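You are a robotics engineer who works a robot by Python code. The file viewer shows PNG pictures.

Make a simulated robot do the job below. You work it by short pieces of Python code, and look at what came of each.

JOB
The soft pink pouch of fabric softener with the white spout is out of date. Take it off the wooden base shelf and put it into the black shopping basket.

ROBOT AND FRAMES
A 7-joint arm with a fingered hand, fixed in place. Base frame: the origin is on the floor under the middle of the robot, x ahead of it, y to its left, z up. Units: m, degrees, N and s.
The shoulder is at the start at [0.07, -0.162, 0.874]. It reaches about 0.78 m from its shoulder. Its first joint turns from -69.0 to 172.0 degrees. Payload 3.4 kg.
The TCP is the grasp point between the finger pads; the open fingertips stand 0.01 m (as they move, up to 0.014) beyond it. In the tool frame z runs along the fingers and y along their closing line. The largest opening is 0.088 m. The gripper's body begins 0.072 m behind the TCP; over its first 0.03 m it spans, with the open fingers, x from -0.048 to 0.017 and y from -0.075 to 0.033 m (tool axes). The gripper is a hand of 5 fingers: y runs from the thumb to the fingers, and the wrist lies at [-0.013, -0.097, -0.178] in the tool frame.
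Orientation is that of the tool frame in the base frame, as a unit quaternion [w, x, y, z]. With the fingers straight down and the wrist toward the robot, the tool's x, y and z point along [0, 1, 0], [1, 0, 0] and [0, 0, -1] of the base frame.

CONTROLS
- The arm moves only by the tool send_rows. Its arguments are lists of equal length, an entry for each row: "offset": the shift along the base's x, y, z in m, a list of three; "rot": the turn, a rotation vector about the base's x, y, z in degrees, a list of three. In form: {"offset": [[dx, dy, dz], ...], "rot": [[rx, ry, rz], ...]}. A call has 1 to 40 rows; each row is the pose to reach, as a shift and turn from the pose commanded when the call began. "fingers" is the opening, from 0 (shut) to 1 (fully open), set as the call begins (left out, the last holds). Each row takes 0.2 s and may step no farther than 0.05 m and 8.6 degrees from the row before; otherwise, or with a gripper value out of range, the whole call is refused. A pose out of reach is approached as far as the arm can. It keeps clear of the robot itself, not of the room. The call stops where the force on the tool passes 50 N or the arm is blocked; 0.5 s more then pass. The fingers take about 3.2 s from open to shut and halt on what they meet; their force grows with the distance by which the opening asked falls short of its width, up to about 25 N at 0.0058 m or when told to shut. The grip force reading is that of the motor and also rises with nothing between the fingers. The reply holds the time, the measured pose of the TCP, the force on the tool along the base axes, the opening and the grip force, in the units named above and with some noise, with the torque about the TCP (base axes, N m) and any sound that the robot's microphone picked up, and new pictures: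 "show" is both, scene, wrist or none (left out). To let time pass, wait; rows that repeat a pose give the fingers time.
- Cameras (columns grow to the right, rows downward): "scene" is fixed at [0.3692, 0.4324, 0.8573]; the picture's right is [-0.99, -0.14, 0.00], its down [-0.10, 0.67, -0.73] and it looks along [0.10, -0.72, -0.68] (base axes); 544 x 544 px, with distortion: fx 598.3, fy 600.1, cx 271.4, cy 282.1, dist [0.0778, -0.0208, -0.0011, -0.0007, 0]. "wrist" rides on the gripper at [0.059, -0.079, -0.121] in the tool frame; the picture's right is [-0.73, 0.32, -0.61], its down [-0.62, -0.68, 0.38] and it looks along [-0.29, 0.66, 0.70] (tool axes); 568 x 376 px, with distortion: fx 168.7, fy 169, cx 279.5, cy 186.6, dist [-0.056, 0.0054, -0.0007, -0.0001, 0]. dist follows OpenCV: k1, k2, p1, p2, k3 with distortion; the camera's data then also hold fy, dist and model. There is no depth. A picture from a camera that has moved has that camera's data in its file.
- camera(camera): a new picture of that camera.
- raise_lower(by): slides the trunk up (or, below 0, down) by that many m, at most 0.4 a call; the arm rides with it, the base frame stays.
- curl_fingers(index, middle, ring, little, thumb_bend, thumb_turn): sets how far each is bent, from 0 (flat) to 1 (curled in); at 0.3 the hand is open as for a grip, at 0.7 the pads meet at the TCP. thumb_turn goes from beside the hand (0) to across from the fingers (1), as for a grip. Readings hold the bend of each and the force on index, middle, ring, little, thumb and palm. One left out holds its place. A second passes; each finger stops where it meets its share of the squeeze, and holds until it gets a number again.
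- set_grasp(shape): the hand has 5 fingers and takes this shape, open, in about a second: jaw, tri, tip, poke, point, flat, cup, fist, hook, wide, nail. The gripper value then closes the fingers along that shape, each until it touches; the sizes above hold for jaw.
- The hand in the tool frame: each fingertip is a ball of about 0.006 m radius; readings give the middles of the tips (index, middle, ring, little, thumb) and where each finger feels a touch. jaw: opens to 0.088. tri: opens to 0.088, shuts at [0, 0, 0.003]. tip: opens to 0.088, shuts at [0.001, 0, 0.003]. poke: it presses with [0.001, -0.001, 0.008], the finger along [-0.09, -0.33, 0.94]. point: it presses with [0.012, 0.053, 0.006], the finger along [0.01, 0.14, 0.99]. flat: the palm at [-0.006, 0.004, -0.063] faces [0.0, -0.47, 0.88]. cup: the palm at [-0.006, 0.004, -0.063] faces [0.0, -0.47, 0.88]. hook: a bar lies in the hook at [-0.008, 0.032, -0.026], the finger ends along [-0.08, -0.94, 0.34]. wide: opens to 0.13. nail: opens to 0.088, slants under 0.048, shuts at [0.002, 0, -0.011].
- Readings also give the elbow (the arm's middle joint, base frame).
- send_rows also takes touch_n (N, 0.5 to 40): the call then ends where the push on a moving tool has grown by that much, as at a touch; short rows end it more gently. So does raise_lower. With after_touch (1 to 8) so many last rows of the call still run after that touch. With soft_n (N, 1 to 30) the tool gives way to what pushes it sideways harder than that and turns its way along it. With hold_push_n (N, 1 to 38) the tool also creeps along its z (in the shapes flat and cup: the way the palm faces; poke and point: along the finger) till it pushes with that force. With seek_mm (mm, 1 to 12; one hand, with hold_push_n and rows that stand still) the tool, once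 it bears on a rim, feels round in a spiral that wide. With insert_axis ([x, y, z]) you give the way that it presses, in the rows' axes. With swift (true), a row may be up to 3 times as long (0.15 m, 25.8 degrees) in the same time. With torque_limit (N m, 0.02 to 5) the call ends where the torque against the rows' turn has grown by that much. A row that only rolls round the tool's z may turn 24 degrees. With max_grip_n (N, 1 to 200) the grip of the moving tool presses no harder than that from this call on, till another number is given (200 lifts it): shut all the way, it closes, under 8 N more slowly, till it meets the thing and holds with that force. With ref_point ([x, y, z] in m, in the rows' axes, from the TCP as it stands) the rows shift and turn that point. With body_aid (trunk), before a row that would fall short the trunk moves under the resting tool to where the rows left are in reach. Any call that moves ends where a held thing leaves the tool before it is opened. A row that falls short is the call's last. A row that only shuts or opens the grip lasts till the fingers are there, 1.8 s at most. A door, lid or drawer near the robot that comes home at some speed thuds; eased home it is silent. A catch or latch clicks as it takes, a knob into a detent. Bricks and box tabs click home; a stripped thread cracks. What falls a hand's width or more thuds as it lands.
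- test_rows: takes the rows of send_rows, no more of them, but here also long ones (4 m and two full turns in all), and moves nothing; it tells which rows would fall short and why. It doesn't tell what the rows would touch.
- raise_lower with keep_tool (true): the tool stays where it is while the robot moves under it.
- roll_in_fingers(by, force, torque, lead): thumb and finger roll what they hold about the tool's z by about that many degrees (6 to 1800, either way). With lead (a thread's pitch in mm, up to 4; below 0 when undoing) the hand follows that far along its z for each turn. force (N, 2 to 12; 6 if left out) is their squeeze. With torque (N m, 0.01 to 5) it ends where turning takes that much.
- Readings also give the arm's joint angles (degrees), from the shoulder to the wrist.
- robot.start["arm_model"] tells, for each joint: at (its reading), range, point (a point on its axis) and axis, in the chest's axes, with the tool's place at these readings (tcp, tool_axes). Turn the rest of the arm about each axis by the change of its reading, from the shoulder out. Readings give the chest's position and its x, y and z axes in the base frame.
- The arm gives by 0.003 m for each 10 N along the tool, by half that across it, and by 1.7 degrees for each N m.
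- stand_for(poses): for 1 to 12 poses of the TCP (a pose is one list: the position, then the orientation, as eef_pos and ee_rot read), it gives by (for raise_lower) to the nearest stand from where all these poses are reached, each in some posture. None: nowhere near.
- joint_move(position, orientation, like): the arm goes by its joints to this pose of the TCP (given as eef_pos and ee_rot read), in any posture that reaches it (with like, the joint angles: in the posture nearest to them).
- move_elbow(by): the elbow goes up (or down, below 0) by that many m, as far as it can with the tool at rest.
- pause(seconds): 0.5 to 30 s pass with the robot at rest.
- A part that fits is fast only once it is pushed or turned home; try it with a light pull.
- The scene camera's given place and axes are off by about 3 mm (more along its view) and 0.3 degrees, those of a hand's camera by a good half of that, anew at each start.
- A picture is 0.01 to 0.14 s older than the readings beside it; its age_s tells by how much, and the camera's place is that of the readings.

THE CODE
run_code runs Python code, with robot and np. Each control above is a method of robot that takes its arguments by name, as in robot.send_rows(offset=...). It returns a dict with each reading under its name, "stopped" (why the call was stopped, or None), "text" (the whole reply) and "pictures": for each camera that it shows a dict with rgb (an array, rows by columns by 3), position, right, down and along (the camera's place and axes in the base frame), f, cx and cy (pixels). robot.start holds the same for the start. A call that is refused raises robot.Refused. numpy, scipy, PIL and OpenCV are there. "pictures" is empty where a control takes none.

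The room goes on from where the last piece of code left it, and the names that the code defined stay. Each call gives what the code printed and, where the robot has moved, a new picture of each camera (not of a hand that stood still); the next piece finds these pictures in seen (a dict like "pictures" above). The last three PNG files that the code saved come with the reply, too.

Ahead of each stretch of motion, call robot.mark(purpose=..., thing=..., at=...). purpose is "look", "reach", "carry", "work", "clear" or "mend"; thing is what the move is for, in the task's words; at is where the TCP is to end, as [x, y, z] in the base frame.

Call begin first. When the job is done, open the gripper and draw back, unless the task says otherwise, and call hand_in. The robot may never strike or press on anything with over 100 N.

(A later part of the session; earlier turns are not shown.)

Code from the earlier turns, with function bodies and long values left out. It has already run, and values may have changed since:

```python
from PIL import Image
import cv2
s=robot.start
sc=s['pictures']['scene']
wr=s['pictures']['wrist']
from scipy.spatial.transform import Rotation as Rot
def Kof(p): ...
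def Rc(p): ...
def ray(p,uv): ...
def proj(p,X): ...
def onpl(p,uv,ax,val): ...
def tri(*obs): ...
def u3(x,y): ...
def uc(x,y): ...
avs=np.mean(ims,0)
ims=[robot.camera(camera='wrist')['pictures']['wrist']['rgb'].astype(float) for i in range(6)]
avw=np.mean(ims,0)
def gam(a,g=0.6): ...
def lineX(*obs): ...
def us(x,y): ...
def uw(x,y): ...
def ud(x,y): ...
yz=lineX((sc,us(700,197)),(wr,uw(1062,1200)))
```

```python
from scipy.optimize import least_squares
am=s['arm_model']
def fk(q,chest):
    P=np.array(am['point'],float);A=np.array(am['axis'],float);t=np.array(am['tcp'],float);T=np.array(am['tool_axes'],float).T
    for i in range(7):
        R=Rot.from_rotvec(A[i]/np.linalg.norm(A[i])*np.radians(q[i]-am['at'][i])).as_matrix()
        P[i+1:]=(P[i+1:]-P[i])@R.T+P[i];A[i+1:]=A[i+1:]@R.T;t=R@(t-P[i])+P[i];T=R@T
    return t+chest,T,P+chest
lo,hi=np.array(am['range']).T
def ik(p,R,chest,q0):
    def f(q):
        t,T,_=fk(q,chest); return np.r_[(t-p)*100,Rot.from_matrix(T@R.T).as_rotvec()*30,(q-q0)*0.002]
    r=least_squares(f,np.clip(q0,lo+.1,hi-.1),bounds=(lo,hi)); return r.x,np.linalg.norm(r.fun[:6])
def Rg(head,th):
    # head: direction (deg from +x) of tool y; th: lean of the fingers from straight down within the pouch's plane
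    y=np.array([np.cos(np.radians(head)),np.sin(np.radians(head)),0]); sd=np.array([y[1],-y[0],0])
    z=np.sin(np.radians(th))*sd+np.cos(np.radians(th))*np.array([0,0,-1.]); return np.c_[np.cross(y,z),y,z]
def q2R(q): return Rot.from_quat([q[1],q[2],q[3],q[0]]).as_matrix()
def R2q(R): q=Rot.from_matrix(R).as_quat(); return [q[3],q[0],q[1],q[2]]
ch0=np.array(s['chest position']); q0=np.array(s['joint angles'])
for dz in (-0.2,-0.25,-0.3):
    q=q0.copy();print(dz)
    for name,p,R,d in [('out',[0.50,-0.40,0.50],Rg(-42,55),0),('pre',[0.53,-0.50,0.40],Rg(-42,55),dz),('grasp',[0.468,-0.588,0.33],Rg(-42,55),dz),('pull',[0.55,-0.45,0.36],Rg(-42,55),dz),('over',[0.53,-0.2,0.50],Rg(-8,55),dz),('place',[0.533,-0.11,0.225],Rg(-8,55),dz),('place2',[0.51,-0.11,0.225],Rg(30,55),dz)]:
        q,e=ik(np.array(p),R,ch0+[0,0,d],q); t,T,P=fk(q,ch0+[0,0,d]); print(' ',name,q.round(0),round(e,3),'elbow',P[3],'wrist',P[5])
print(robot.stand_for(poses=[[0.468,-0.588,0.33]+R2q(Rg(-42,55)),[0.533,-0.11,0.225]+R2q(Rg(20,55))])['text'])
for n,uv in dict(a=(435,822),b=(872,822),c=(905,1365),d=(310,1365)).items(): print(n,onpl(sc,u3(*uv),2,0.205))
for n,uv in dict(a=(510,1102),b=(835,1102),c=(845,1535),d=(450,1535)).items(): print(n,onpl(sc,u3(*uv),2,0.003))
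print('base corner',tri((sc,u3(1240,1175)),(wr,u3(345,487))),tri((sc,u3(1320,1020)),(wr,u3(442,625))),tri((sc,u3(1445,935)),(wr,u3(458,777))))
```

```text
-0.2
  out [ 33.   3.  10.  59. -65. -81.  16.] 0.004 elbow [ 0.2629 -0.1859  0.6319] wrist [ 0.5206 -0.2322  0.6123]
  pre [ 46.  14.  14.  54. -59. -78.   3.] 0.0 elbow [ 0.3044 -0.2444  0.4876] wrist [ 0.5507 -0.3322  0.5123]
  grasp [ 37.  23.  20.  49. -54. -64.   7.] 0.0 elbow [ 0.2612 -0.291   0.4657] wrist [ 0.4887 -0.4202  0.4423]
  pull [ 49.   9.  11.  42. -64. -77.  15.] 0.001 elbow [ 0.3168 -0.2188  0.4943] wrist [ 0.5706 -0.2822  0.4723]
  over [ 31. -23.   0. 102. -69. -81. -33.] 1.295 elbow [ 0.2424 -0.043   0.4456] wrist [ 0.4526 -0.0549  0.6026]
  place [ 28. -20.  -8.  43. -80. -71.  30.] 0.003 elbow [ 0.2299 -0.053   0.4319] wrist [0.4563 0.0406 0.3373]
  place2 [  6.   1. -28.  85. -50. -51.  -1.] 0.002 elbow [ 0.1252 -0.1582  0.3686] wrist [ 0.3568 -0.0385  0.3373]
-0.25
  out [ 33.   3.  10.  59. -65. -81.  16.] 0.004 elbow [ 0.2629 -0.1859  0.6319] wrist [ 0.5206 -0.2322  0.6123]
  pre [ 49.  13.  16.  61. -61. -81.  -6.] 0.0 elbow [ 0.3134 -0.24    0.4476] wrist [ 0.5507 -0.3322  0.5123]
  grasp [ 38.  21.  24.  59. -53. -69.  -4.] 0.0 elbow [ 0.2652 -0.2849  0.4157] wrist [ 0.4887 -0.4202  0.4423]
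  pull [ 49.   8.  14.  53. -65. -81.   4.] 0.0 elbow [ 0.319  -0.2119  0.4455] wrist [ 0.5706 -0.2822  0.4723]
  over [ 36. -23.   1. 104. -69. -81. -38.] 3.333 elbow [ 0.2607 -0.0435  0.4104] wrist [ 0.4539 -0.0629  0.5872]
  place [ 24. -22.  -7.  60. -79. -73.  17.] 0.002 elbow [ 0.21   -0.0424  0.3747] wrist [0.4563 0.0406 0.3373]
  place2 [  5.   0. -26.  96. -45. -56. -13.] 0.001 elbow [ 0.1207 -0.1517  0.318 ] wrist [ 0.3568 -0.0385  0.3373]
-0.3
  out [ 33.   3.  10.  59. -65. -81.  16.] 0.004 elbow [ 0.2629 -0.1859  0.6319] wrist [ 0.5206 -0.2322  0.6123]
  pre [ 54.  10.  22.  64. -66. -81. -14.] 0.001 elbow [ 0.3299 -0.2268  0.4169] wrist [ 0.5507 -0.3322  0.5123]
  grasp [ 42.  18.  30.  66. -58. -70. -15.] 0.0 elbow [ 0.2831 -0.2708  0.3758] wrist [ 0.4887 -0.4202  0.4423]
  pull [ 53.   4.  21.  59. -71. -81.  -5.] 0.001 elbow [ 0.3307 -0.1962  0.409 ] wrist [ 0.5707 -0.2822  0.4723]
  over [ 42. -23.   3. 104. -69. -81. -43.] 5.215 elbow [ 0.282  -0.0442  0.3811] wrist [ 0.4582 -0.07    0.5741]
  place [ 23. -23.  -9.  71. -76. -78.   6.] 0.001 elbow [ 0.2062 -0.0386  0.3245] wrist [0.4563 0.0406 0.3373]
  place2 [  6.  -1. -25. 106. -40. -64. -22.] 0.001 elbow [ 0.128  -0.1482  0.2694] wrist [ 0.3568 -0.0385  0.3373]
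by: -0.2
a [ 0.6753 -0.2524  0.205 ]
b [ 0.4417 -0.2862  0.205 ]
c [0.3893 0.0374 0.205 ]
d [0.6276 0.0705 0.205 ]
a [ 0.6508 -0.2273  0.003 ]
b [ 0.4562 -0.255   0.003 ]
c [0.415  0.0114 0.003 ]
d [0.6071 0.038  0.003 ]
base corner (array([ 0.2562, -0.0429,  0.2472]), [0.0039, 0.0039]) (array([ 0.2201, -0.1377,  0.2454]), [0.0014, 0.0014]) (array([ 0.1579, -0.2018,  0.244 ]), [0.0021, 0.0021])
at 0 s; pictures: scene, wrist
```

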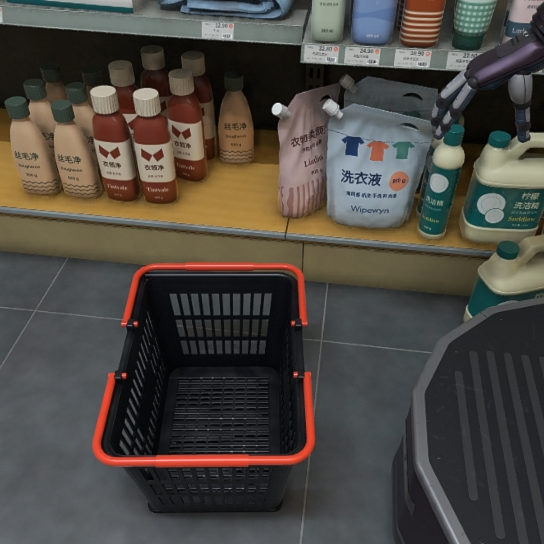

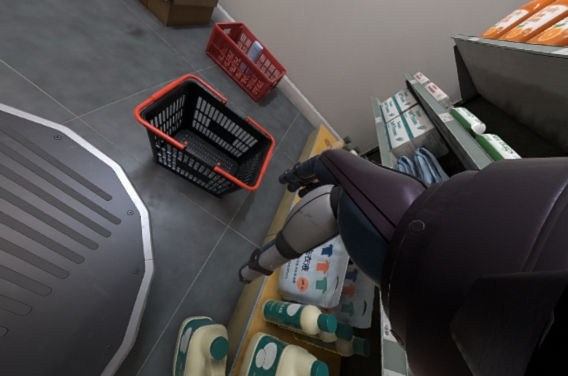

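```python
e=onpl(wr,ud(133,745),2,0.12);print('base end',e)
for xe in (e[0],1.37):
  for n,uv in dict(s1lo=(428,580),s1hi=(462,582),s2lo=(616,440),s2hi=(648,433),s3lo=(908,224),s3hi=(950,207)).items(): print(n,onpl(wr,ud(*uv),0,xe))
from scipy.spatial.transform import Slerp
from scipy.interpolate import PchipInterpolator
cmd=dict(p=np.array(s['eef_pos']),R=q2R(s['ee_rot']))
def rows(wps,step=0.04,rstep=7.0,ease=True):
    P=np.array([cmd['p']]+[w[0] for w in wps],float); Rs=Rot.from_matrix([cmd['R']]+[w[1] for w in wps])
    c=[0]
    for i in range(len(P)-1): c.append(c[-1]+max(np.linalg.norm(P[i+1]-P[i])/step,np.degrees((Rs[i+1]*Rs[i].inv()).magnitude())/rstep,1e-3))
    c=np.array(c); f=PchipInterpolator(c,P); sl=Slerp(c,Rs)
    n=int(np.ceil(c[-1]))+(2 if ease else 0); w=np.ones(n)
    if ease and n>=4: w[0]=w[-1]=0.35; w[1]=w[-2]=0.75
    u=np.minimum(np.cumsum(w)/w.sum()*c[-1],c[-1])
    off=f(u)-cmd['p']; rot=(sl(u)*Rot.from_matrix(cmd['R']).inv()).as_rotvec(degrees=True)
    return dict(offset=off.round(5).tolist(),rot=rot.round(3).tolist())
def go(wps,step=0.04,rstep=7.0,ease=True,**kw):
    r=robot.send_rows(**rows(wps,step,rstep,ease),**kw)
    if r['stopped']: cmd.update(p=np.array(r['eef_pos']),R=q2R(r['ee_rot']))
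    else: cmd.update(p=np.array(wps[-1][0],float),R=wps[-1][1])
    print(r['text']); return r
for p,R in [([0.49,-0.42,0.60],Rg(-28,48)),([0.48,-0.41,0.58],Rg(-25,45))]:
    q,e=ik(np.array(p),R,ch0,q0);print(q.round(0),e,fk(q,ch0)[2][[3,5]])
    print(robot.test_rows(**rows([(p,R)]))['text'])
```

```text
base end [ 1.3599 -0.499   0.12  ]
s1lo [ 1.3599 -0.5602  0.4661]
s1hi [ 1.3599 -0.5838  0.489 ]
s2lo [ 1.3599 -0.5623  0.6513]
s2hi [ 1.3599 -0.5753  0.6732]
s3lo [ 1.3599 -0.5652  0.8774]
s3hi [ 1.3599 -0.5748  0.9019]
s1lo [ 1.37   -0.5631  0.465 ]
s1hi [ 1.37   -0.5869  0.488 ]
s2lo [ 1.37   -0.5652  0.6517]
s2hi [ 1.37   -0.5784  0.6737]
s3lo [ 1.37   -0.5682  0.8796]
s3hi [ 1.37   -0.5778  0.9042]
[ 28.   3.  17.  94. -49. -81. -19.] 0.0023557626054190213 [[ 0.2391 -0.1867  0.6148]
 [ 0.4625 -0.2652  0.7283]]
would fall short: row 2, 3, 5 (row 2: joint 4 at its end (1 is at the shoulder); short by 0.028 m and 5.0 degrees; another posture of the arm reaches the last pose; with body_aid the robot looks for a place from which the rows are in reach)
fingertips at the last pose, as now bent (base frame): [[0.534, -0.441, 0.595], [0.53, -0.45, 0.605], [0.527, -0.457, 0.617], [0.527, -0.453, 0.638], [0.446, -0.397, 0.599]]
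[ 23.   3.  16.  99. -43. -81. -18.] 0.0023658720014663056 [[ 0.2161 -0.1901  0.6015]
 [ 0.4416 -0.2631  0.7146]]
would fall short: row 6 (row 6: joint 6 at its end (1 is at the shoulder); short by 0.03 m and 5.0 degrees; another posture of the arm reaches the last pose; with body_aid the robot looks for a place from which the rows are in reach)
fingertips at the last pose, as now bent (base frame): [[0.525, -0.428, 0.575], [0.522, -0.438, 0.584], [0.519, -0.445, 0.596], [0.518, -0.443, 0.617], [0.434, -0.389, 0.579]]
at 0 s; pictures: scene, wrist
```

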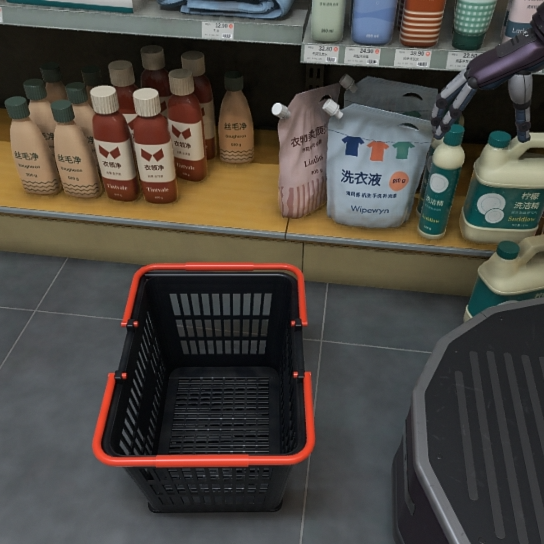

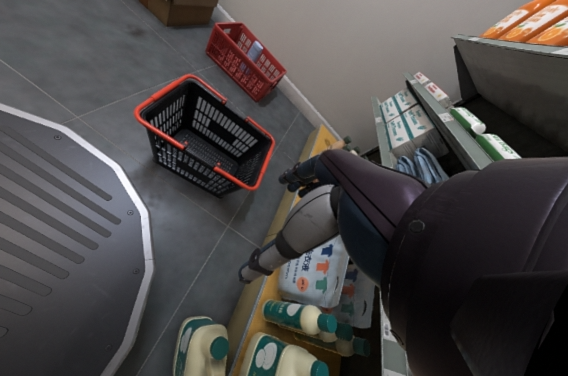

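```python
cands={
'a':[([0.33,-0.32,0.51],Rg(-2,12)),([0.50,-0.45,0.59],Rg(-25,48))],
'b':[([0.33,-0.32,0.51],Rg(-2,12)),([0.50,-0.45,0.58],Rg(-30,50))],
'c':[([0.33,-0.32,0.51],Rg(0,14)),([0.50,-0.45,0.59],Rg(-20,50))],
'd':[([0.33,-0.32,0.51],Rg(0,14)),([0.51,-0.46,0.58],Rg(-33,52))],
}
for k,w in cands.items():
    rr=rows(w);print(k,len(rr['offset']),robot.test_rows(**rr)['text'])
    w2=w+[([0.51,-0.54,0.575],Rg(-42,55)),([0.468,-0.588,0.53],Rg(-42,55))]
    rr=rows(w2);print('   on',len(rr['offset']),robot.test_rows(**rr)['text'])
```

```text
a 12 every row is in reach
fingertips at the last pose, as now bent (base frame): [[0.545, -0.469, 0.585], [0.542, -0.478, 0.595], [0.539, -0.485, 0.607], [0.538, -0.481, 0.628], [0.454, -0.429, 0.589]]
   on 17 every row is in reach
fingertips at the last pose, as now bent (base frame): [[0.505, -0.619, 0.525], [0.5, -0.627, 0.536], [0.496, -0.631, 0.549], [0.499, -0.625, 0.569], [0.43, -0.555, 0.529]]
b 13 every row is in reach
fingertips at the last pose, as now bent (base frame): [[0.543, -0.473, 0.575], [0.539, -0.482, 0.585], [0.536, -0.487, 0.598], [0.536, -0.483, 0.618], [0.456, -0.425, 0.579]]
   on 17 every row is in reach
fingertips at the last pose, as now bent (base frame): [[0.505, -0.619, 0.525], [0.5, -0.627, 0.536], [0.496, -0.631, 0.549], [0.499, -0.625, 0.569], [0.43, -0.555, 0.529]]
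c 12 every row is in reach
fingertips at the last pose, as now bent (base frame): [[0.547, -0.465, 0.585], [0.544, -0.474, 0.595], [0.542, -0.481, 0.608], [0.541, -0.476, 0.628], [0.453, -0.433, 0.589]]
   on 17 every row is in reach
fingertips at the last pose, as now bent (base frame): [[0.505, -0.619, 0.525], [0.5, -0.627, 0.536], [0.496, -0.631, 0.549], [0.499, -0.625, 0.569], [0.43, -0.555, 0.529]]
d 13 every row is in reach
fingertips at the last pose, as now bent (base frame): [[0.552, -0.485, 0.575], [0.548, -0.493, 0.585], [0.544, -0.499, 0.598], [0.545, -0.494, 0.618], [0.468, -0.433, 0.579]]
   on 17 every row is in reach
fingertips at the last pose, as now bent (base frame): [[0.505, -0.619, 0.525], [0.5, -0.627, 0.536], [0.496, -0.631, 0.549], [0.499, -0.625, 0.569], [0.43, -0.555, 0.529]]
at 0 s; pictures: scene, wrist
```

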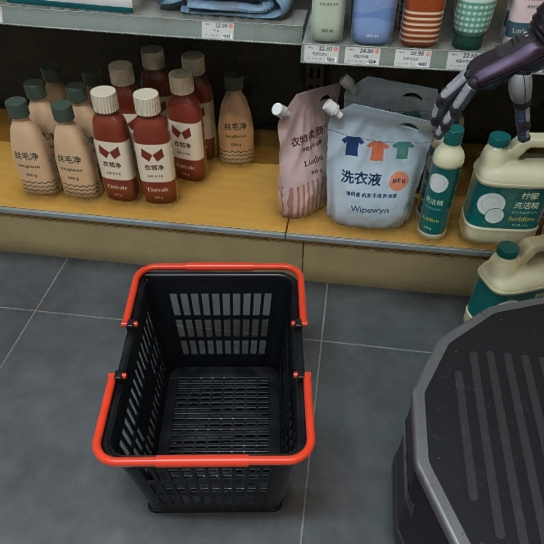

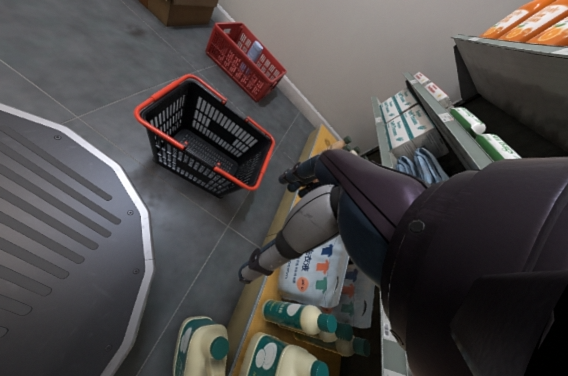

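```python
robot.mark(purpose='reach',thing='soft pink pouch of fabric softener',at=[0.468,-0.588,0.33])
r1=go(cands['b'],fingers=0.55,show='both')
w1=r1['pictures']['wrist']
Image.fromarray(gam(w1['rgb'],0.7)).resize((1704,1128),Image.BICUBIC).save('wrist.png')
```

```text
t: 3.8
eef_pos: [0.5006, -0.4478, 0.5793]
ee_rot: [0.209, 0.784, 0.456, -0.366]
force: [-1.0, 0.4, 0.8]
wrist_torque: [0.04, -0.02, 0.0]
width: 0.0482
grip_force: 0.2
shape: jaw
bend: [0.48, 0.48, 0.48, 0.48, 0.48, 1.0]
finger forces: [0.0, 0.1, 0.0, 0.1, 0.0, 0.0]
fingertips: [[0.0052, 0.0298, 0.0038], [-0.0088, 0.0299, 0.0029], [-0.0229, 0.0308, -0.0003], [-0.0361, 0.0327, -0.0102], [0.0008, -0.0306, 0.0024]]
joint angles: [94.8, 46.4, -135.8, 84.1, 44.3, -81.7, 70.6]
elbow: [0.299, -0.3688, 0.873]
joints allow a turn about the tool's z of: [0.0, -100.0]
trunk travel left (down, up): [-0.36, 0.58]
chest position: [0.0006, -0.0025, 0.8763]
chest axes: [[1.0, 0.0, -0.0009], [0.0, 1.0, 0.002], [0.0009, -0.002, 1.0]]
at 4 s; pictures: scene, wrist, wrist.png
```

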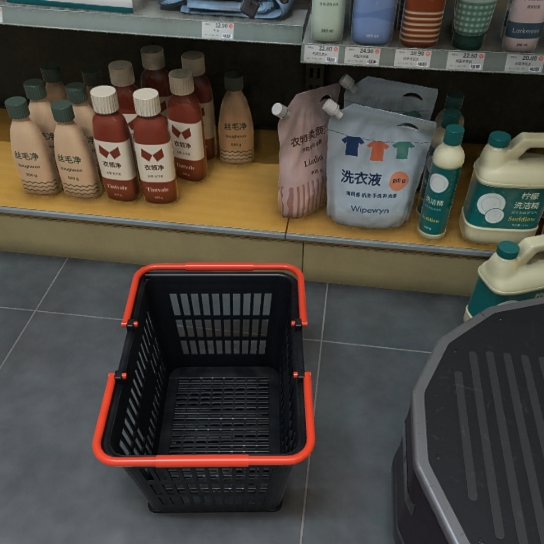

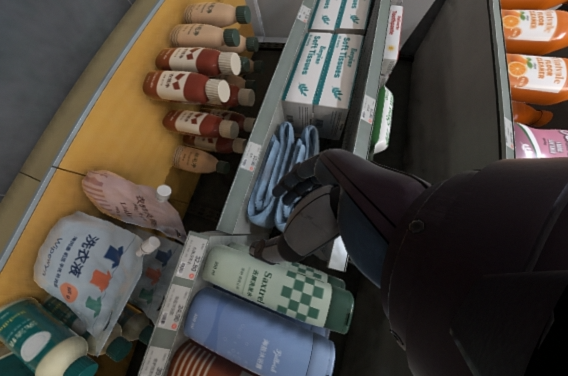

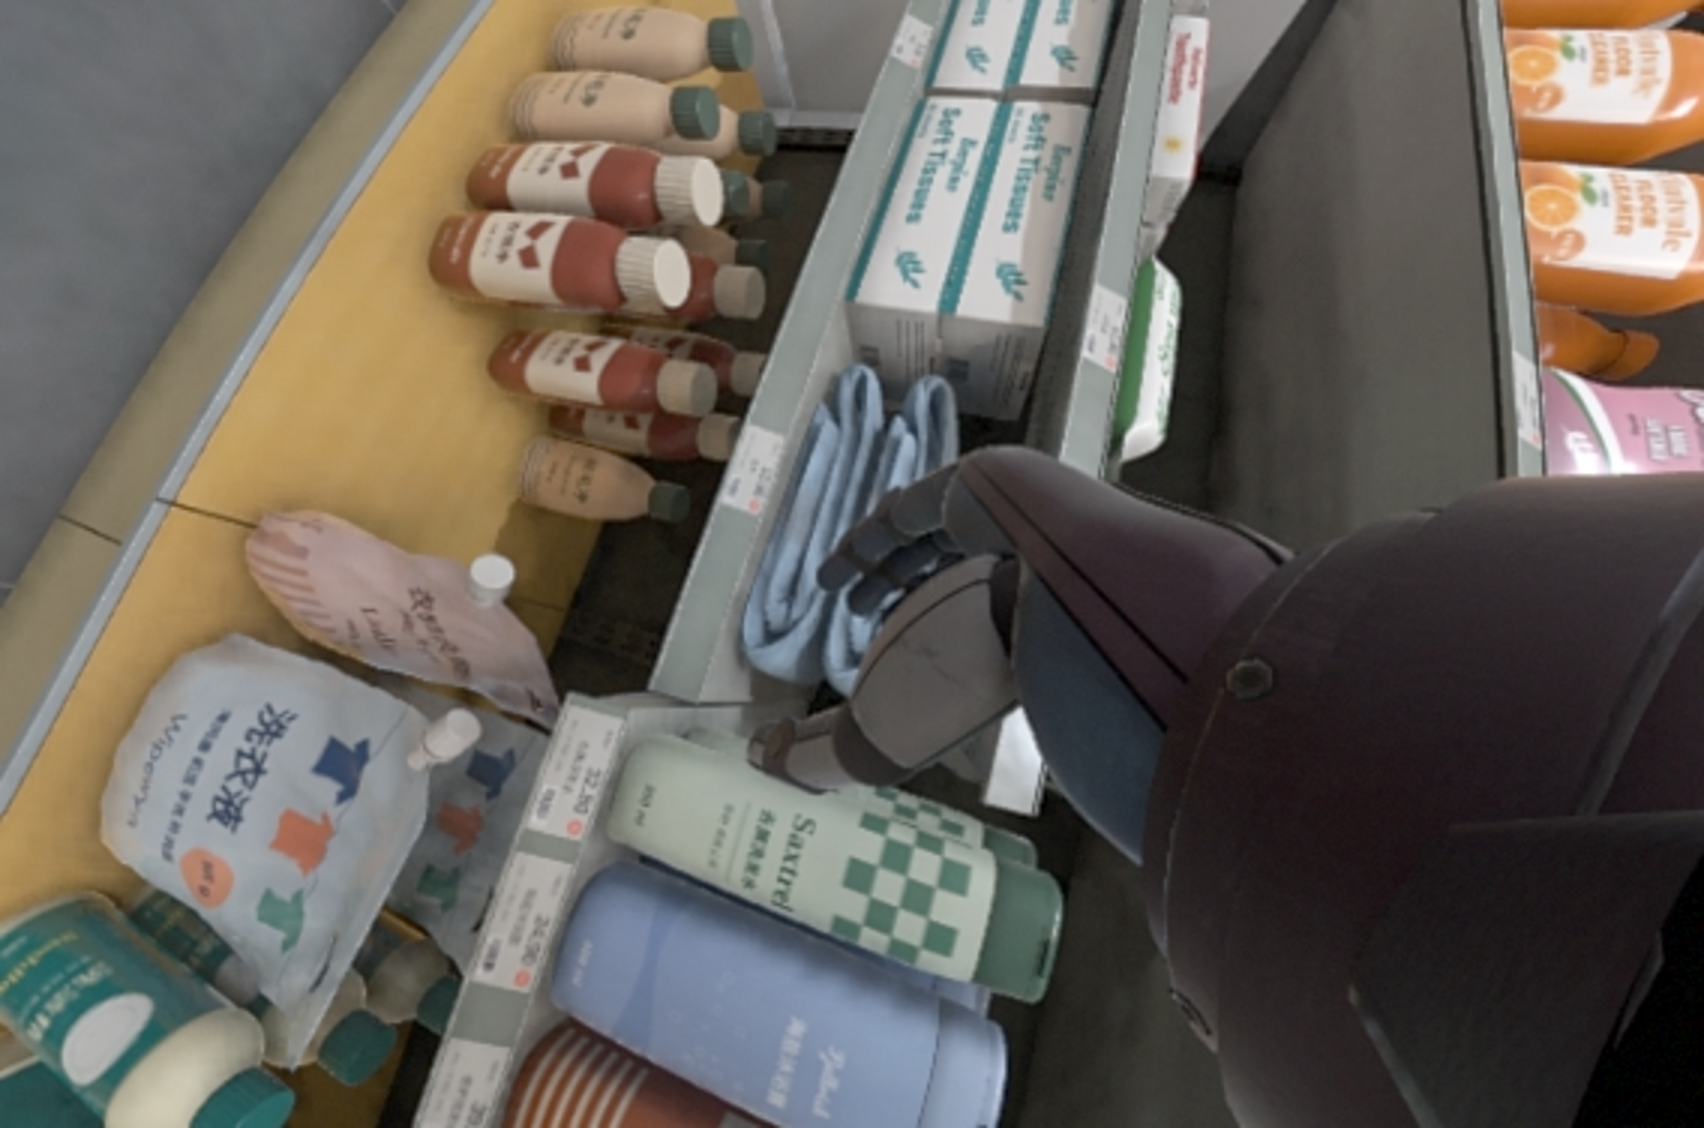

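```python
def avg(cam,n=5):
    ps=[robot.camera(camera=cam)['pictures'][cam] for i in range(n)]
    p=dict(ps[-1]); p['rgb']=np.mean([x['rgb'].astype(float) for x in ps],0)
    for k in ('position','right','down','along'): p[k]=np.mean([x[k] for x in ps],0)
    return p
w1=avg('wrist')
Image.fromarray(gam(w1['rgb'],0.7)).crop((70,150,210,270)).resize((1400,1200),Image.BICUBIC).save('wrist_c.png')
print('pink cap',tri((sc,us(212,550)),(w1,u3(493,572))))
print('blue cap',tri((sc,us(608,503)),(w1,u3(465,724))))
print('shelf corner',tri((sc,us(402,183)),(w1,u3(567,692))))
print('left shelf lower',lineX((sc,u3(500,108)),(w1,u3(690,570))))
print('yi',tri((sc,us(360,815)),(w1,u3(420,603))))
print('L',tri((sc,us(445,995)),(w1,u3(368,615))))
print('hole',tri((sc,us(608,457)),(w1,u3(535,700))))
print('seam',tri((sc,u3(859,697)),(w1,u3(172,503))))
```

```text
pink cap (array([ 0.4974, -0.5269,  0.3675]), [0.002, 0.002])
blue cap (array([ 0.4141, -0.5378,  0.3789]), [0.0014, 0.0014])
shelf corner (array([ 0.4571, -0.4994,  0.4613]), [0.0014, 0.0014])
left shelf lower [-0.5659  0.4622]
yi (array([ 0.4651, -0.5546,  0.2916]), [0.0033, 0.0033])
L (array([ 0.4442, -0.564 ,  0.2402]), [0.0034, 0.0034])
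hole (array([ 0.4188, -0.6206,  0.3491]), [0.0013, 0.0013])
seam (array([ 0.4732, -0.4983,  0.1223]), [0.001, 0.001])
at 4 s; pictures: wrist_c.png
```

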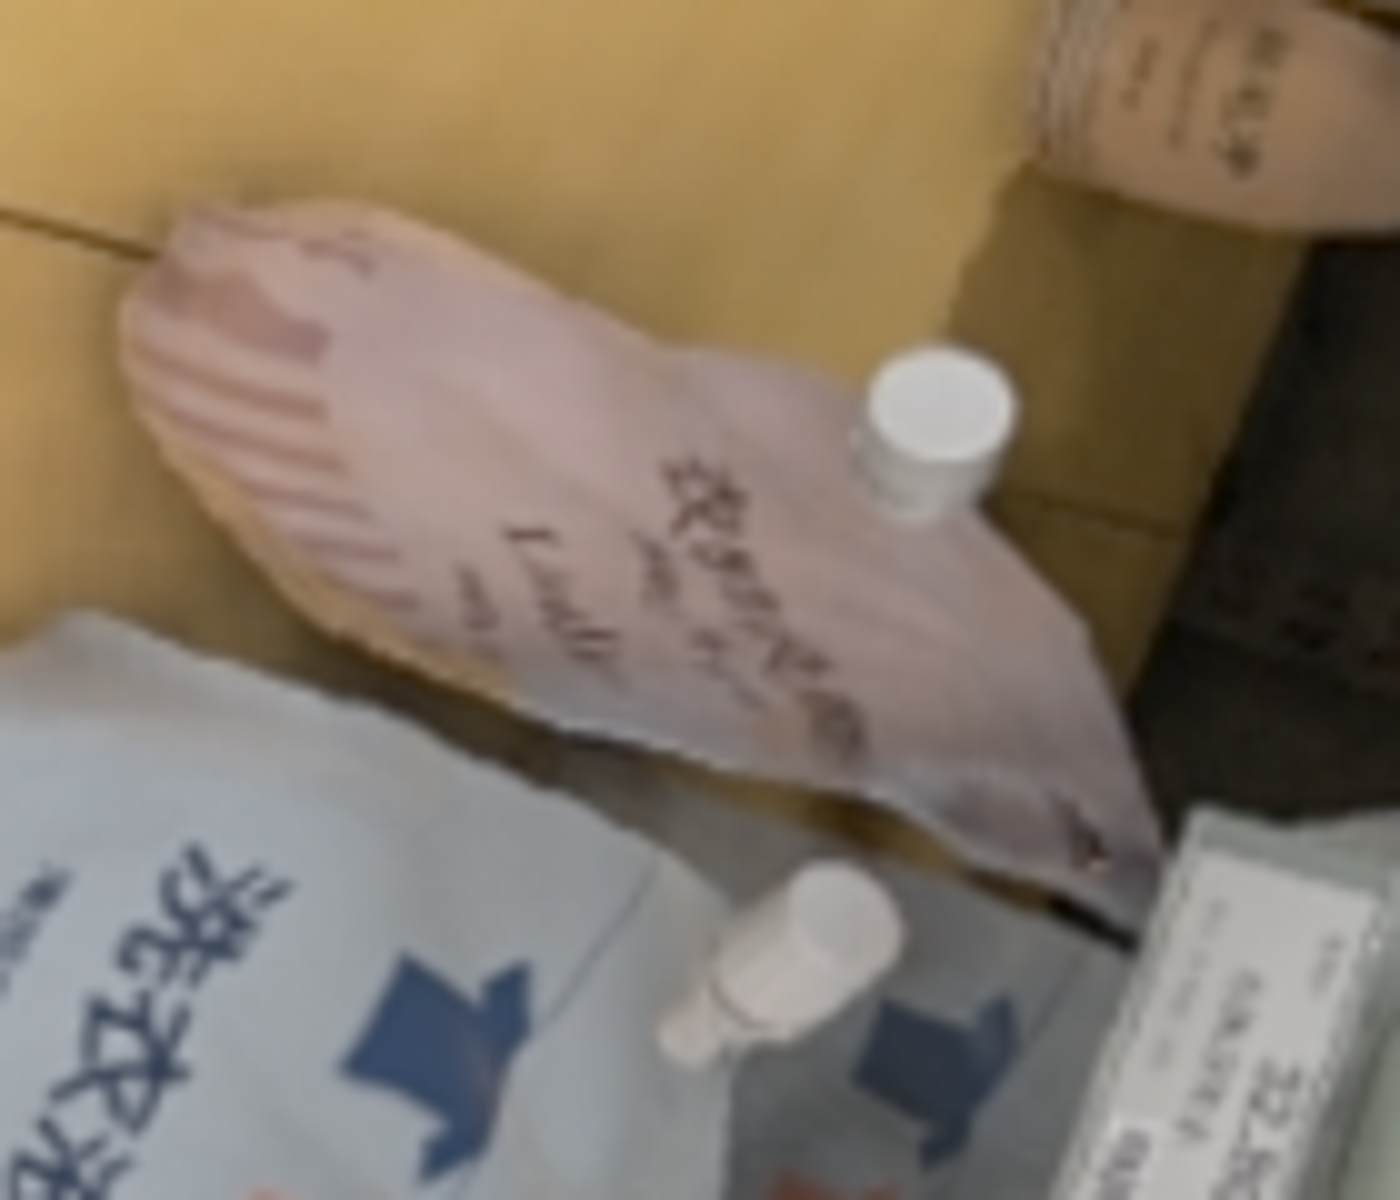

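```python
def u1(x,y): return (70+(x+.5)/10-.5,150+(y+.5)/10-.5)
print('top near',tri((sc,us(368,435)),(w1,u1(1085,628))))
print('cap',tri((sc,us(212,550)),(w1,u1(941,403))))
print('neck',tri((sc,us(290,605)),(w1,u1(918,490))))
print('hole',tri((sc,us(608,457)),(w1,u1(1085,838))))
print('hole near end',tri((sc,us(558,492)),(w1,u1(1052,795))))
print('base near',tri((sc,us(262,1412)),(w1,u1(185,210))))
print('blue cap',tri((sc,us(608,503)),(w1,u1(848,908))))
print('shelf corner',tri((sc,us(402,183)),(w1,u1(1195,805))))
print('label red',tri((sc,us(685,72)),(w1,u3(575,828))),tri((sc,us(1017,90)),(w1,u3(521,978))))
print('left shelf corner',onpl(w1,u3(650,690),1,-0.566))
for z in (0.36,0.365,0.37): print(onpl(sc,us(725,338),2,z),onpl(w1,u1(1168,860),2,z), onpl(sc,us(560,380),2,z))
print('base pts',[onpl(w1,u1(*uv),2,0.125) for uv in [(125,320),(160,440),(310,620)]])
print(w1['position'])
Image.fromarray(gam(w1['rgb'],0.45)).resize((1704,1128),Image.BICUBIC).save('wrist.png')
Image.fromarray(gam(avw,0.45)).resize((1704,1128),Image.BICUBIC).save('wrist0.png')
```

```text
top near (array([ 0.4675, -0.5622,  0.3794]), [0.0025, 0.0025])
cap (array([ 0.4976, -0.5256,  0.3679]), [0.0016, 0.0016])
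neck (array([ 0.4822, -0.5497,  0.3446]), [0.0027, 0.0027])
hole (array([ 0.4185, -0.6201,  0.3496]), [0.0017, 0.0017])
hole near end (array([ 0.4279, -0.6074,  0.3475]), [0.0028, 0.0028])
base near (array([ 0.4857, -0.5443,  0.1262]), [0.0019, 0.0019])
blue cap (array([ 0.4145, -0.5376,  0.3786]), [0.0008, 0.0008])
shelf corner (array([ 0.4572, -0.501 ,  0.4606]), [0.0014, 0.0014])
label red (array([ 0.4038, -0.5067,  0.4832]), [0.0015, 0.0015]) (array([ 0.3404, -0.5072,  0.4824]), [0.0011, 0.0011])
left shelf corner [ 0.4594 -0.566   0.4641]
[ 0.3962 -0.6595  0.36  ] [ 0.4155 -0.637   0.36  ] [ 0.4326 -0.6327  0.36  ]
[ 0.3959 -0.6485  0.365 ] [ 0.4172 -0.6303  0.365 ] [ 0.4319 -0.622   0.365 ]
[ 0.3956 -0.6375  0.37  ] [ 0.4188 -0.6235  0.37  ] [ 0.4313 -0.6112  0.37  ]
base pts [array([ 0.4575, -0.545 ,  0.125 ]), array([ 0.4336, -0.5612,  0.125 ]), array([ 0.3979, -0.6065,  0.125 ])]
[ 0.4985 -0.2957  0.6133]
at 4 s; pictures: wrist.png, wrist0.png
```

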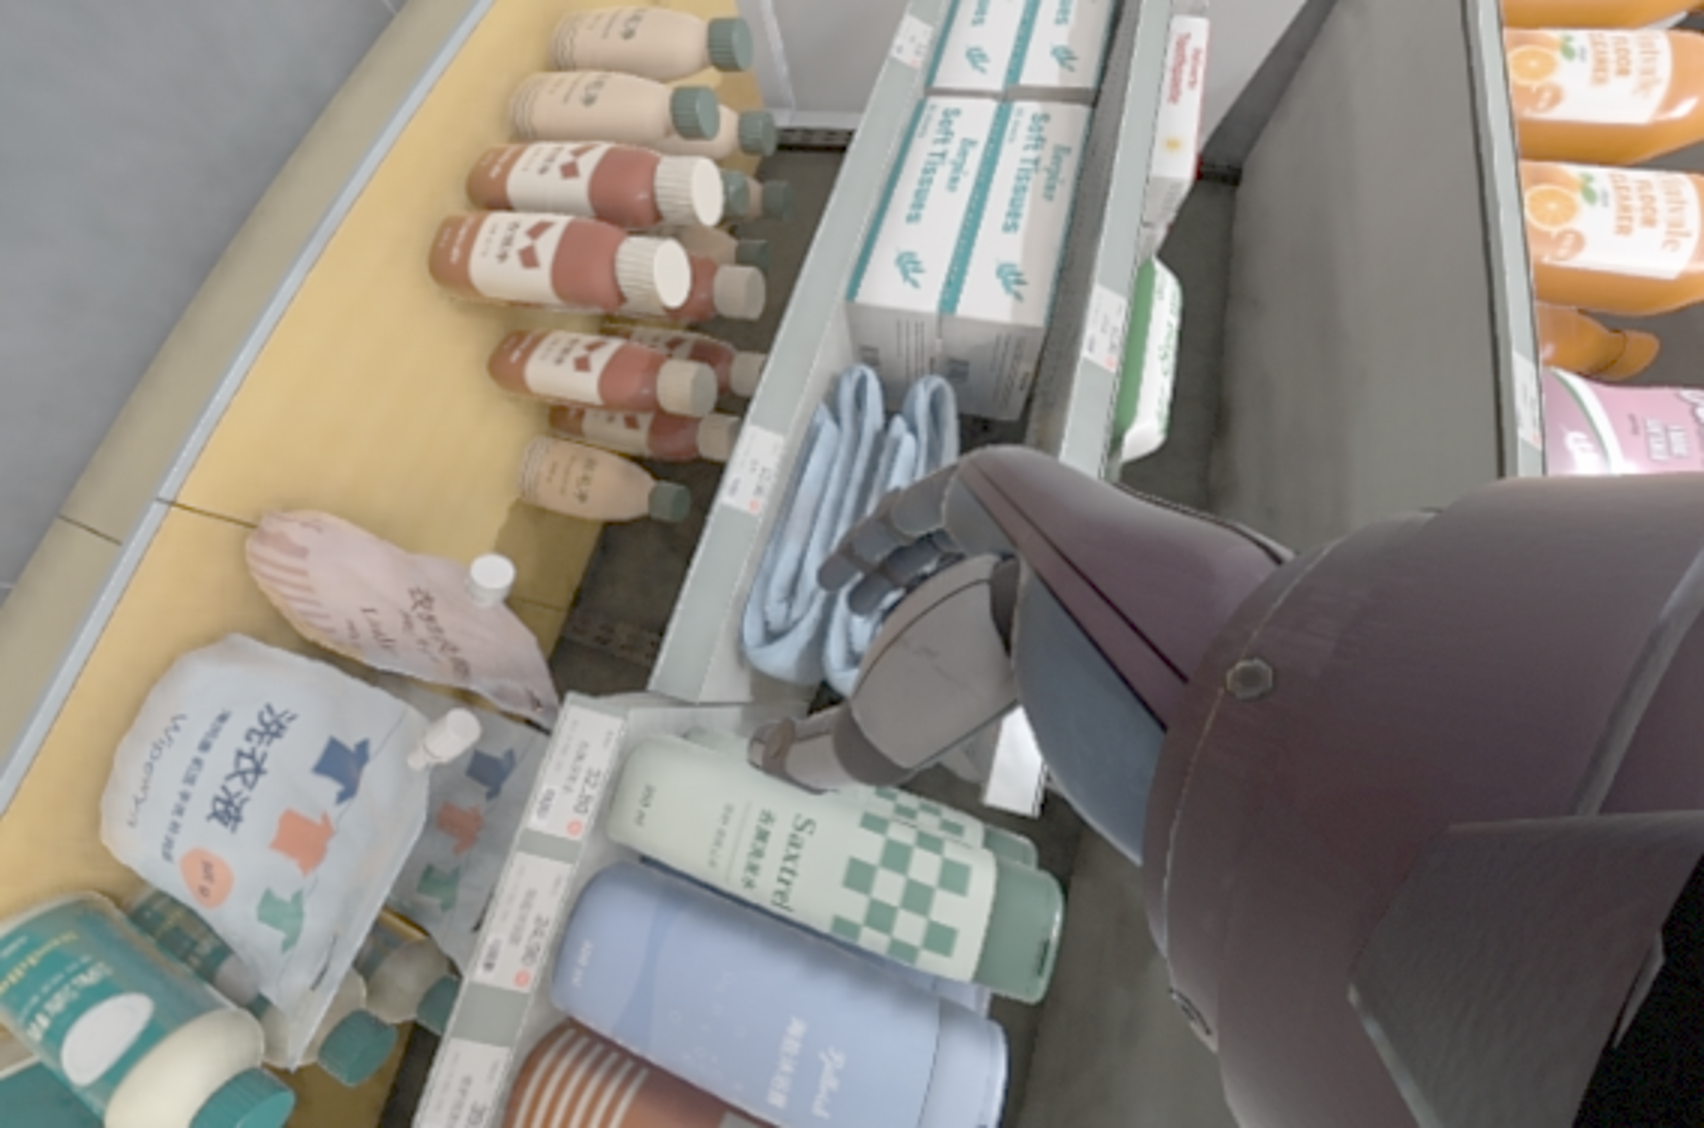

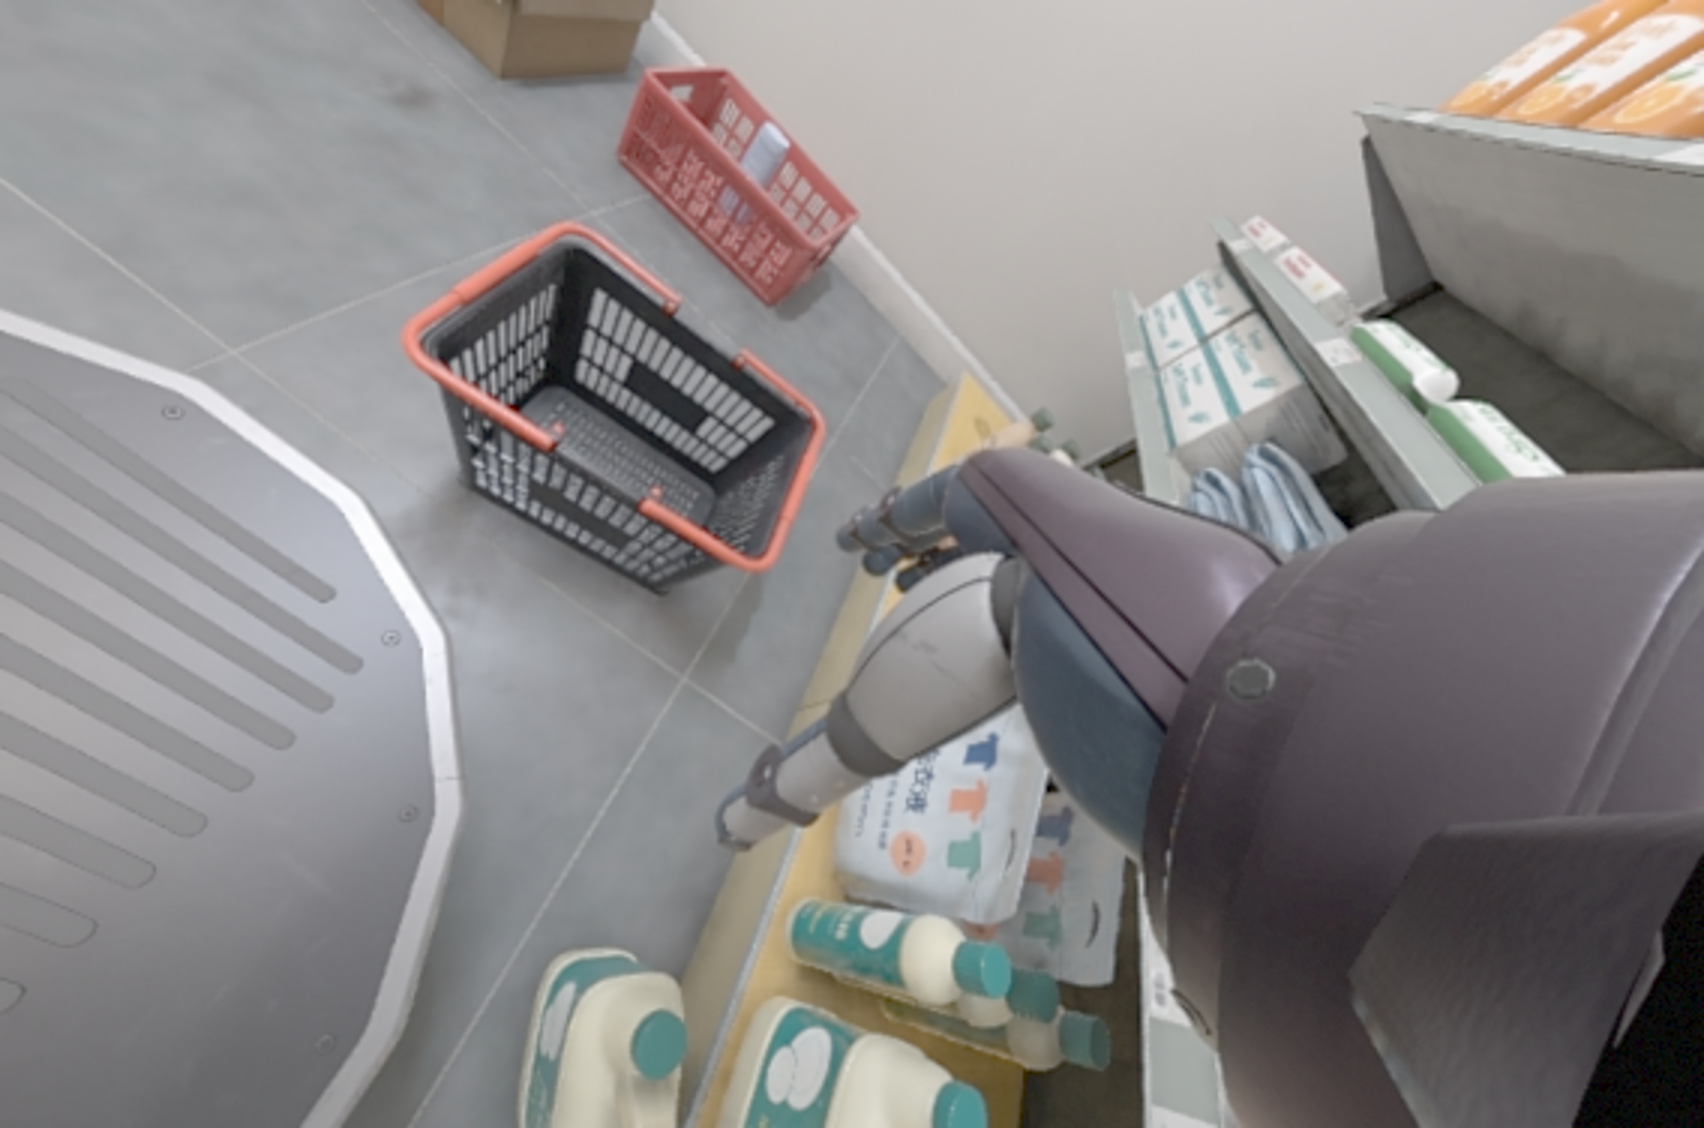

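```python
cap=np.array([0.4976,-0.5256,0.368]); sd=np.array([-0.641,-0.767,0]); nn=np.array([0.767,-0.641,0])
G=cap+0.047*sd; G[2]=0.343; RG=Rg(-40,60); print(G)
appr=[(G-0.075*RG[:,2],RG),(G,RG)]
carry=[(G+[0,0,0.012],RG),([0.51,-0.505,0.365],Rg(-28,60)),([0.53,-0.43,0.41],Rg(0,60)),([0.535,-0.39,0.48],Rg(20,60)),([0.535,-0.16,0.48],Rg(30,60)),([0.535,-0.11,0.42],Rg(30,60)),([0.535,-0.11,0.23],Rg(30,60))]
for d in (0.18,0.2,0.22):
    w=[(np.array(p)+[0,0,d],R) for p,R in appr+carry]
    rr=rows(w,0.045,8);print(d,len(rr['offset']),robot.test_rows(**rr)['text'].split('\n')[0])
q=np.array(r1['joint angles'])
for p,R in appr+carry:
    q,e=ik(np.array(p),R,ch0+[0,0,-0.2],q);t,T,P=fk(q,ch0+[0,0,-0.2]);print(np.array(p),q.round(0),round(e,2),P[3],P[5])
```

```text
[ 0.4675 -0.5616  0.343 ]
0.18 25 would fall short: row 17, 18, 19, 20, 21, 22, 23, 24, 25 (row 17: joint 3, 6 at its end (1 is at the shoulder); short by 0.038 m and 1.0 degrees; another posture of the arm reaches the last pose; with body_aid the robot looks for a place from which the rows are in reach)
0.2 25 would fall short: row 17, 19, 20, 21, 22, 23, 24, 25 (row 17: joint 3, 6 at its end (1 is at the shoulder); short by 0.013 m and 1.0 degrees; another posture of the arm reaches the last pose; with body_aid the robot looks for a place from which the rows are in reach)
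0.22 25 would fall short: row 20, 21, 22, 23, 24, 25 (row 20: joint 3, 6 at its end (1 is at the shoulder); short by 0.043 m and 0.0 degrees; another posture of the arm reaches the last pose; with body_aid the robot looks for a place from which the rows are in reach)
[ 0.5092 -0.5119  0.3805] [  86.   39. -135.   57.   51.  -81.   59.] 0.0 [ 0.3202 -0.343   0.6382] [ 0.5299 -0.3364  0.4803]
[ 0.4675 -0.5616  0.343 ] [  82.   45. -137.   58.   47.  -74.   63.] 0.0 [ 0.2966 -0.3684  0.6215] [ 0.4882 -0.3862  0.4428]
[ 0.4675 -0.5616  0.355 ] [  84.   46. -137.   60.   47.  -75.   63.] 0.0 [ 0.294  -0.3734  0.6311] [ 0.4882 -0.3862  0.4548]
[ 0.51  -0.505  0.365] [  88.   43. -138.   70.   41.  -77.   64.] 0.0 [ 0.3066 -0.3619  0.646 ] [ 0.4938 -0.329   0.4648]
[ 0.53 -0.43  0.41] [ 101.   51. -142.   99.   20.  -76.   62.] 0.0 [ 0.2787 -0.392   0.6917] [ 0.4331 -0.2822  0.5098]
[ 0.535 -0.39   0.48 ] [ 117.   61. -145.  115.   12.  -67.   48.] 0.0 [ 0.2275 -0.4252  0.7267] [ 0.3934 -0.2843  0.5798]
[ 0.535 -0.16   0.48 ] [ 117.   17. -147.  121.   31.  -81.   74.] 0.19 [ 0.348  -0.2363  0.7905] [ 0.3786 -0.0808  0.5811]
[ 0.535 -0.11   0.42 ] [ 108.    5. -147.  111.   34.  -81.   79.] 1.08 [ 0.3714 -0.1741  0.7464] [ 0.3857 -0.0309  0.5268]
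[ 0.535 -0.11   0.23 ] [  72.    3. -147.   78.   16.  -81.   80.] 0.0 [ 0.357  -0.162   0.5562] [ 0.3772 -0.0305  0.3298]
at 4 s; pictures: scene, wrist
```

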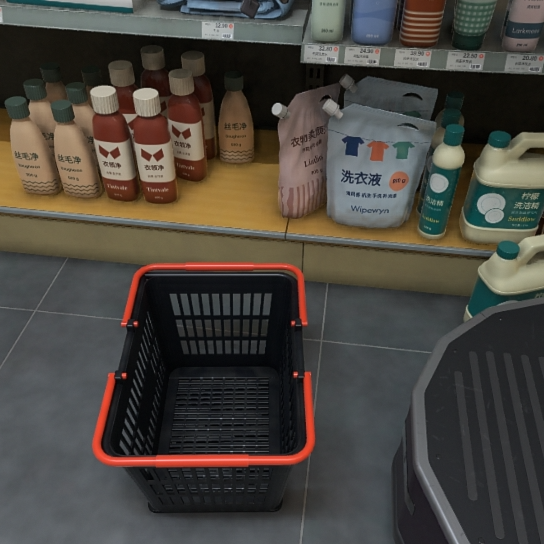

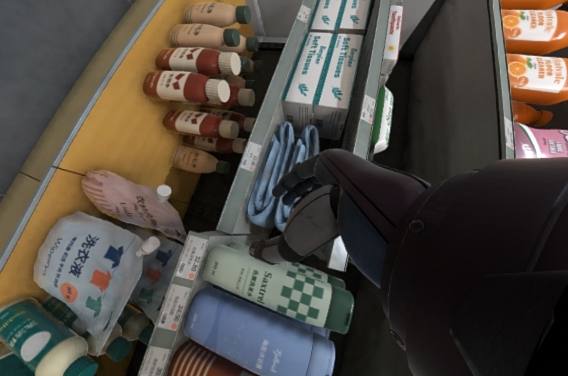

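```python
def elbow_ymin(p,R,d):
    S=ch0+[0.0709,-0.1601,-d]; W=np.array(p)+R@np.array([-0.013,-0.097,-0.178]); L1,L2=0.3103,0.2626
    D=np.linalg.norm(W-S);u=(W-S)/D;a=(L1**2-L2**2+D*D)/(2*D);r=np.sqrt(max(L1**2-a*a,0));return round(S[1]+a*u[1]-r*np.sqrt(1-u[1]**2),3)
for h in (50,65,80):
  carry=[(G+[0,0,0.012],RG),([0.515,-0.505,0.365],Rg(-32,60)),([0.565,-0.43,0.41],Rg(-10,60)),([0.585,-0.38,0.48],Rg(10,60)),([0.57,-0.16,0.48],Rg(h-5,60)),([0.54,-0.11,0.42],Rg(h,60)),([0.53,-0.11,0.23],Rg(h,60))]
  for d in (0.19,0.21):
    w=[(np.array(p)+[0,0,d],R) for p,R in appr+carry]
    rr=rows(w,0.045,8);print(h,d,len(rr['offset']),robot.test_rows(**rr)['text'].split('\n')[0],[elbow_ymin(p,R,d) for p,R in appr+carry])
```

```text
50 0.19 24 every row is in reach [np.float64(-0.359), np.float64(-0.382), np.float64(-0.388), np.float64(-0.369), np.float64(-0.38), np.float64(-0.405), np.float64(-0.364), np.float64(-0.339), np.float64(-0.289)]
50 0.21 24 every row is in reach [np.float64(-0.367), np.float64(-0.392), np.float64(-0.396), np.float64(-0.376), np.float64(-0.385), np.float64(-0.407), np.float64(-0.366), np.float64(-0.341), np.float64(-0.298)]
65 0.19 25 every row is in reach [np.float64(-0.359), np.float64(-0.382), np.float64(-0.388), np.float64(-0.369), np.float64(-0.38), np.float64(-0.405), np.float64(-0.396), np.float64(-0.374), np.float64(-0.32)]
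65 0.21 25 every row is in reach [np.float64(-0.367), np.float64(-0.392), np.float64(-0.396), np.float64(-0.376), np.float64(-0.385), np.float64(-0.407), np.float64(-0.398), np.float64(-0.377), np.float64(-0.33)]
80 0.19 27 every row is in reach [np.float64(-0.359), np.float64(-0.382), np.float64(-0.388), np.float64(-0.369), np.float64(-0.38), np.float64(-0.405), np.float64(-0.417), np.float64(-0.398), np.float64(-0.341)]
80 0.21 27 every row is in reach [np.float64(-0.367), np.float64(-0.392), np.float64(-0.396), np.float64(-0.376), np.float64(-0.385), np.float64(-0.407), np.float64(-0.419), np.float64(-0.402), np.float64(-0.35)]
at 4 s; pictures: scene, wrist
```

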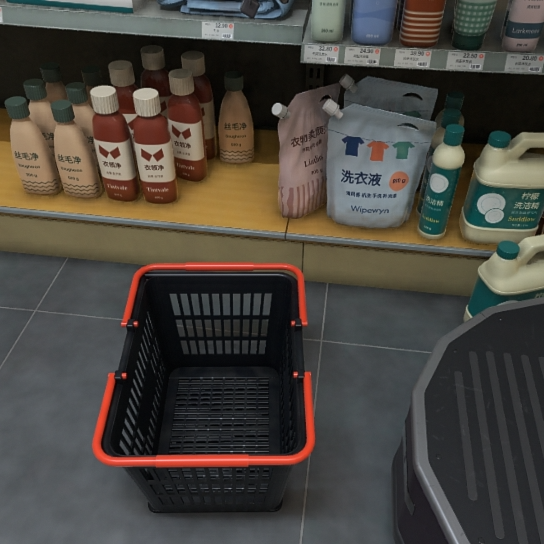

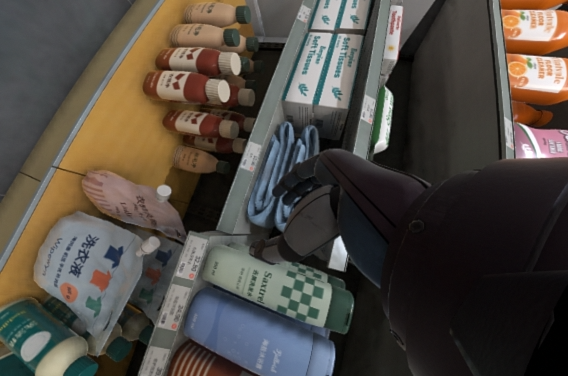

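```python
robot.mark(purpose='reach',thing='soft pink pouch of fabric softener',at=G.round(3).tolist())
r=robot.raise_lower(by=-0.2);print(r['text'])
cmd['p']=cmd['p']+[0,0,-0.2];print(cmd['p'])
w2=avg('wrist');s2=avg('scene',3)
Image.fromarray(gam(w2['rgb'],0.7)).crop((100,130,340,330)).resize((1680,1400),Image.BICUBIC).save('wrist_c.png')
Image.fromarray(gam(s2['rgb'],0.7)).crop((200,0,440,240)).resize((1200,1200),Image.BICUBIC).save('scene_c.png')
for n,X in dict(cap=cap,top=[0.4675,-0.5622,0.3794],hole=[0.4185,-0.6201,0.3496],G=G).items(): print(n,(proj(w2,X)[0]-[100,130]+.5)*7-.5)
```

```text
t: 7.3
eef_pos: [0.501, -0.4479, 0.3795]
ee_rot: [0.209, 0.784, 0.456, -0.366]
force: [0.9, 0.5, -0.2]
wrist_torque: [0.01, 0.0, -0.03]
width: 0.0482
grip_force: 0.1
shape: jaw
bend: [0.48, 0.48, 0.48, 0.48, 0.48, 1.0]
finger forces: [0.1, 0.1, 0.0, 0.0, 0.0, 0.0]
fingertips: [[0.0052, 0.0298, 0.0038], [-0.0088, 0.0299, 0.0029], [-0.0229, 0.0308, -0.0003], [-0.0361, 0.0327, -0.0102], [0.0008, -0.0306, 0.0024]]
joint angles: [97.0, 45.7, -139.0, 84.7, 45.9, -80.7, 71.6]
elbow: [0.2984, -0.3681, 0.6818]
trunk travel left (down, up): [-0.16, 0.78]
chest position: [0.0007, -0.0018, 0.6736]
chest axes: [[1.0, 0.0, -0.0009], [0.0, 1.0, 0.002], [0.0009, -0.002, 1.0]]
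[ 0.5  -0.45  0.38]
cap [1230.0978  656.5143]
top [1271.1111  817.0709]
hole [1144.5363  951.8943]
G [1116.0122  765.9125]
at 7 s; pictures: scene, wrist, wrist_c.png, scene_c.png
```

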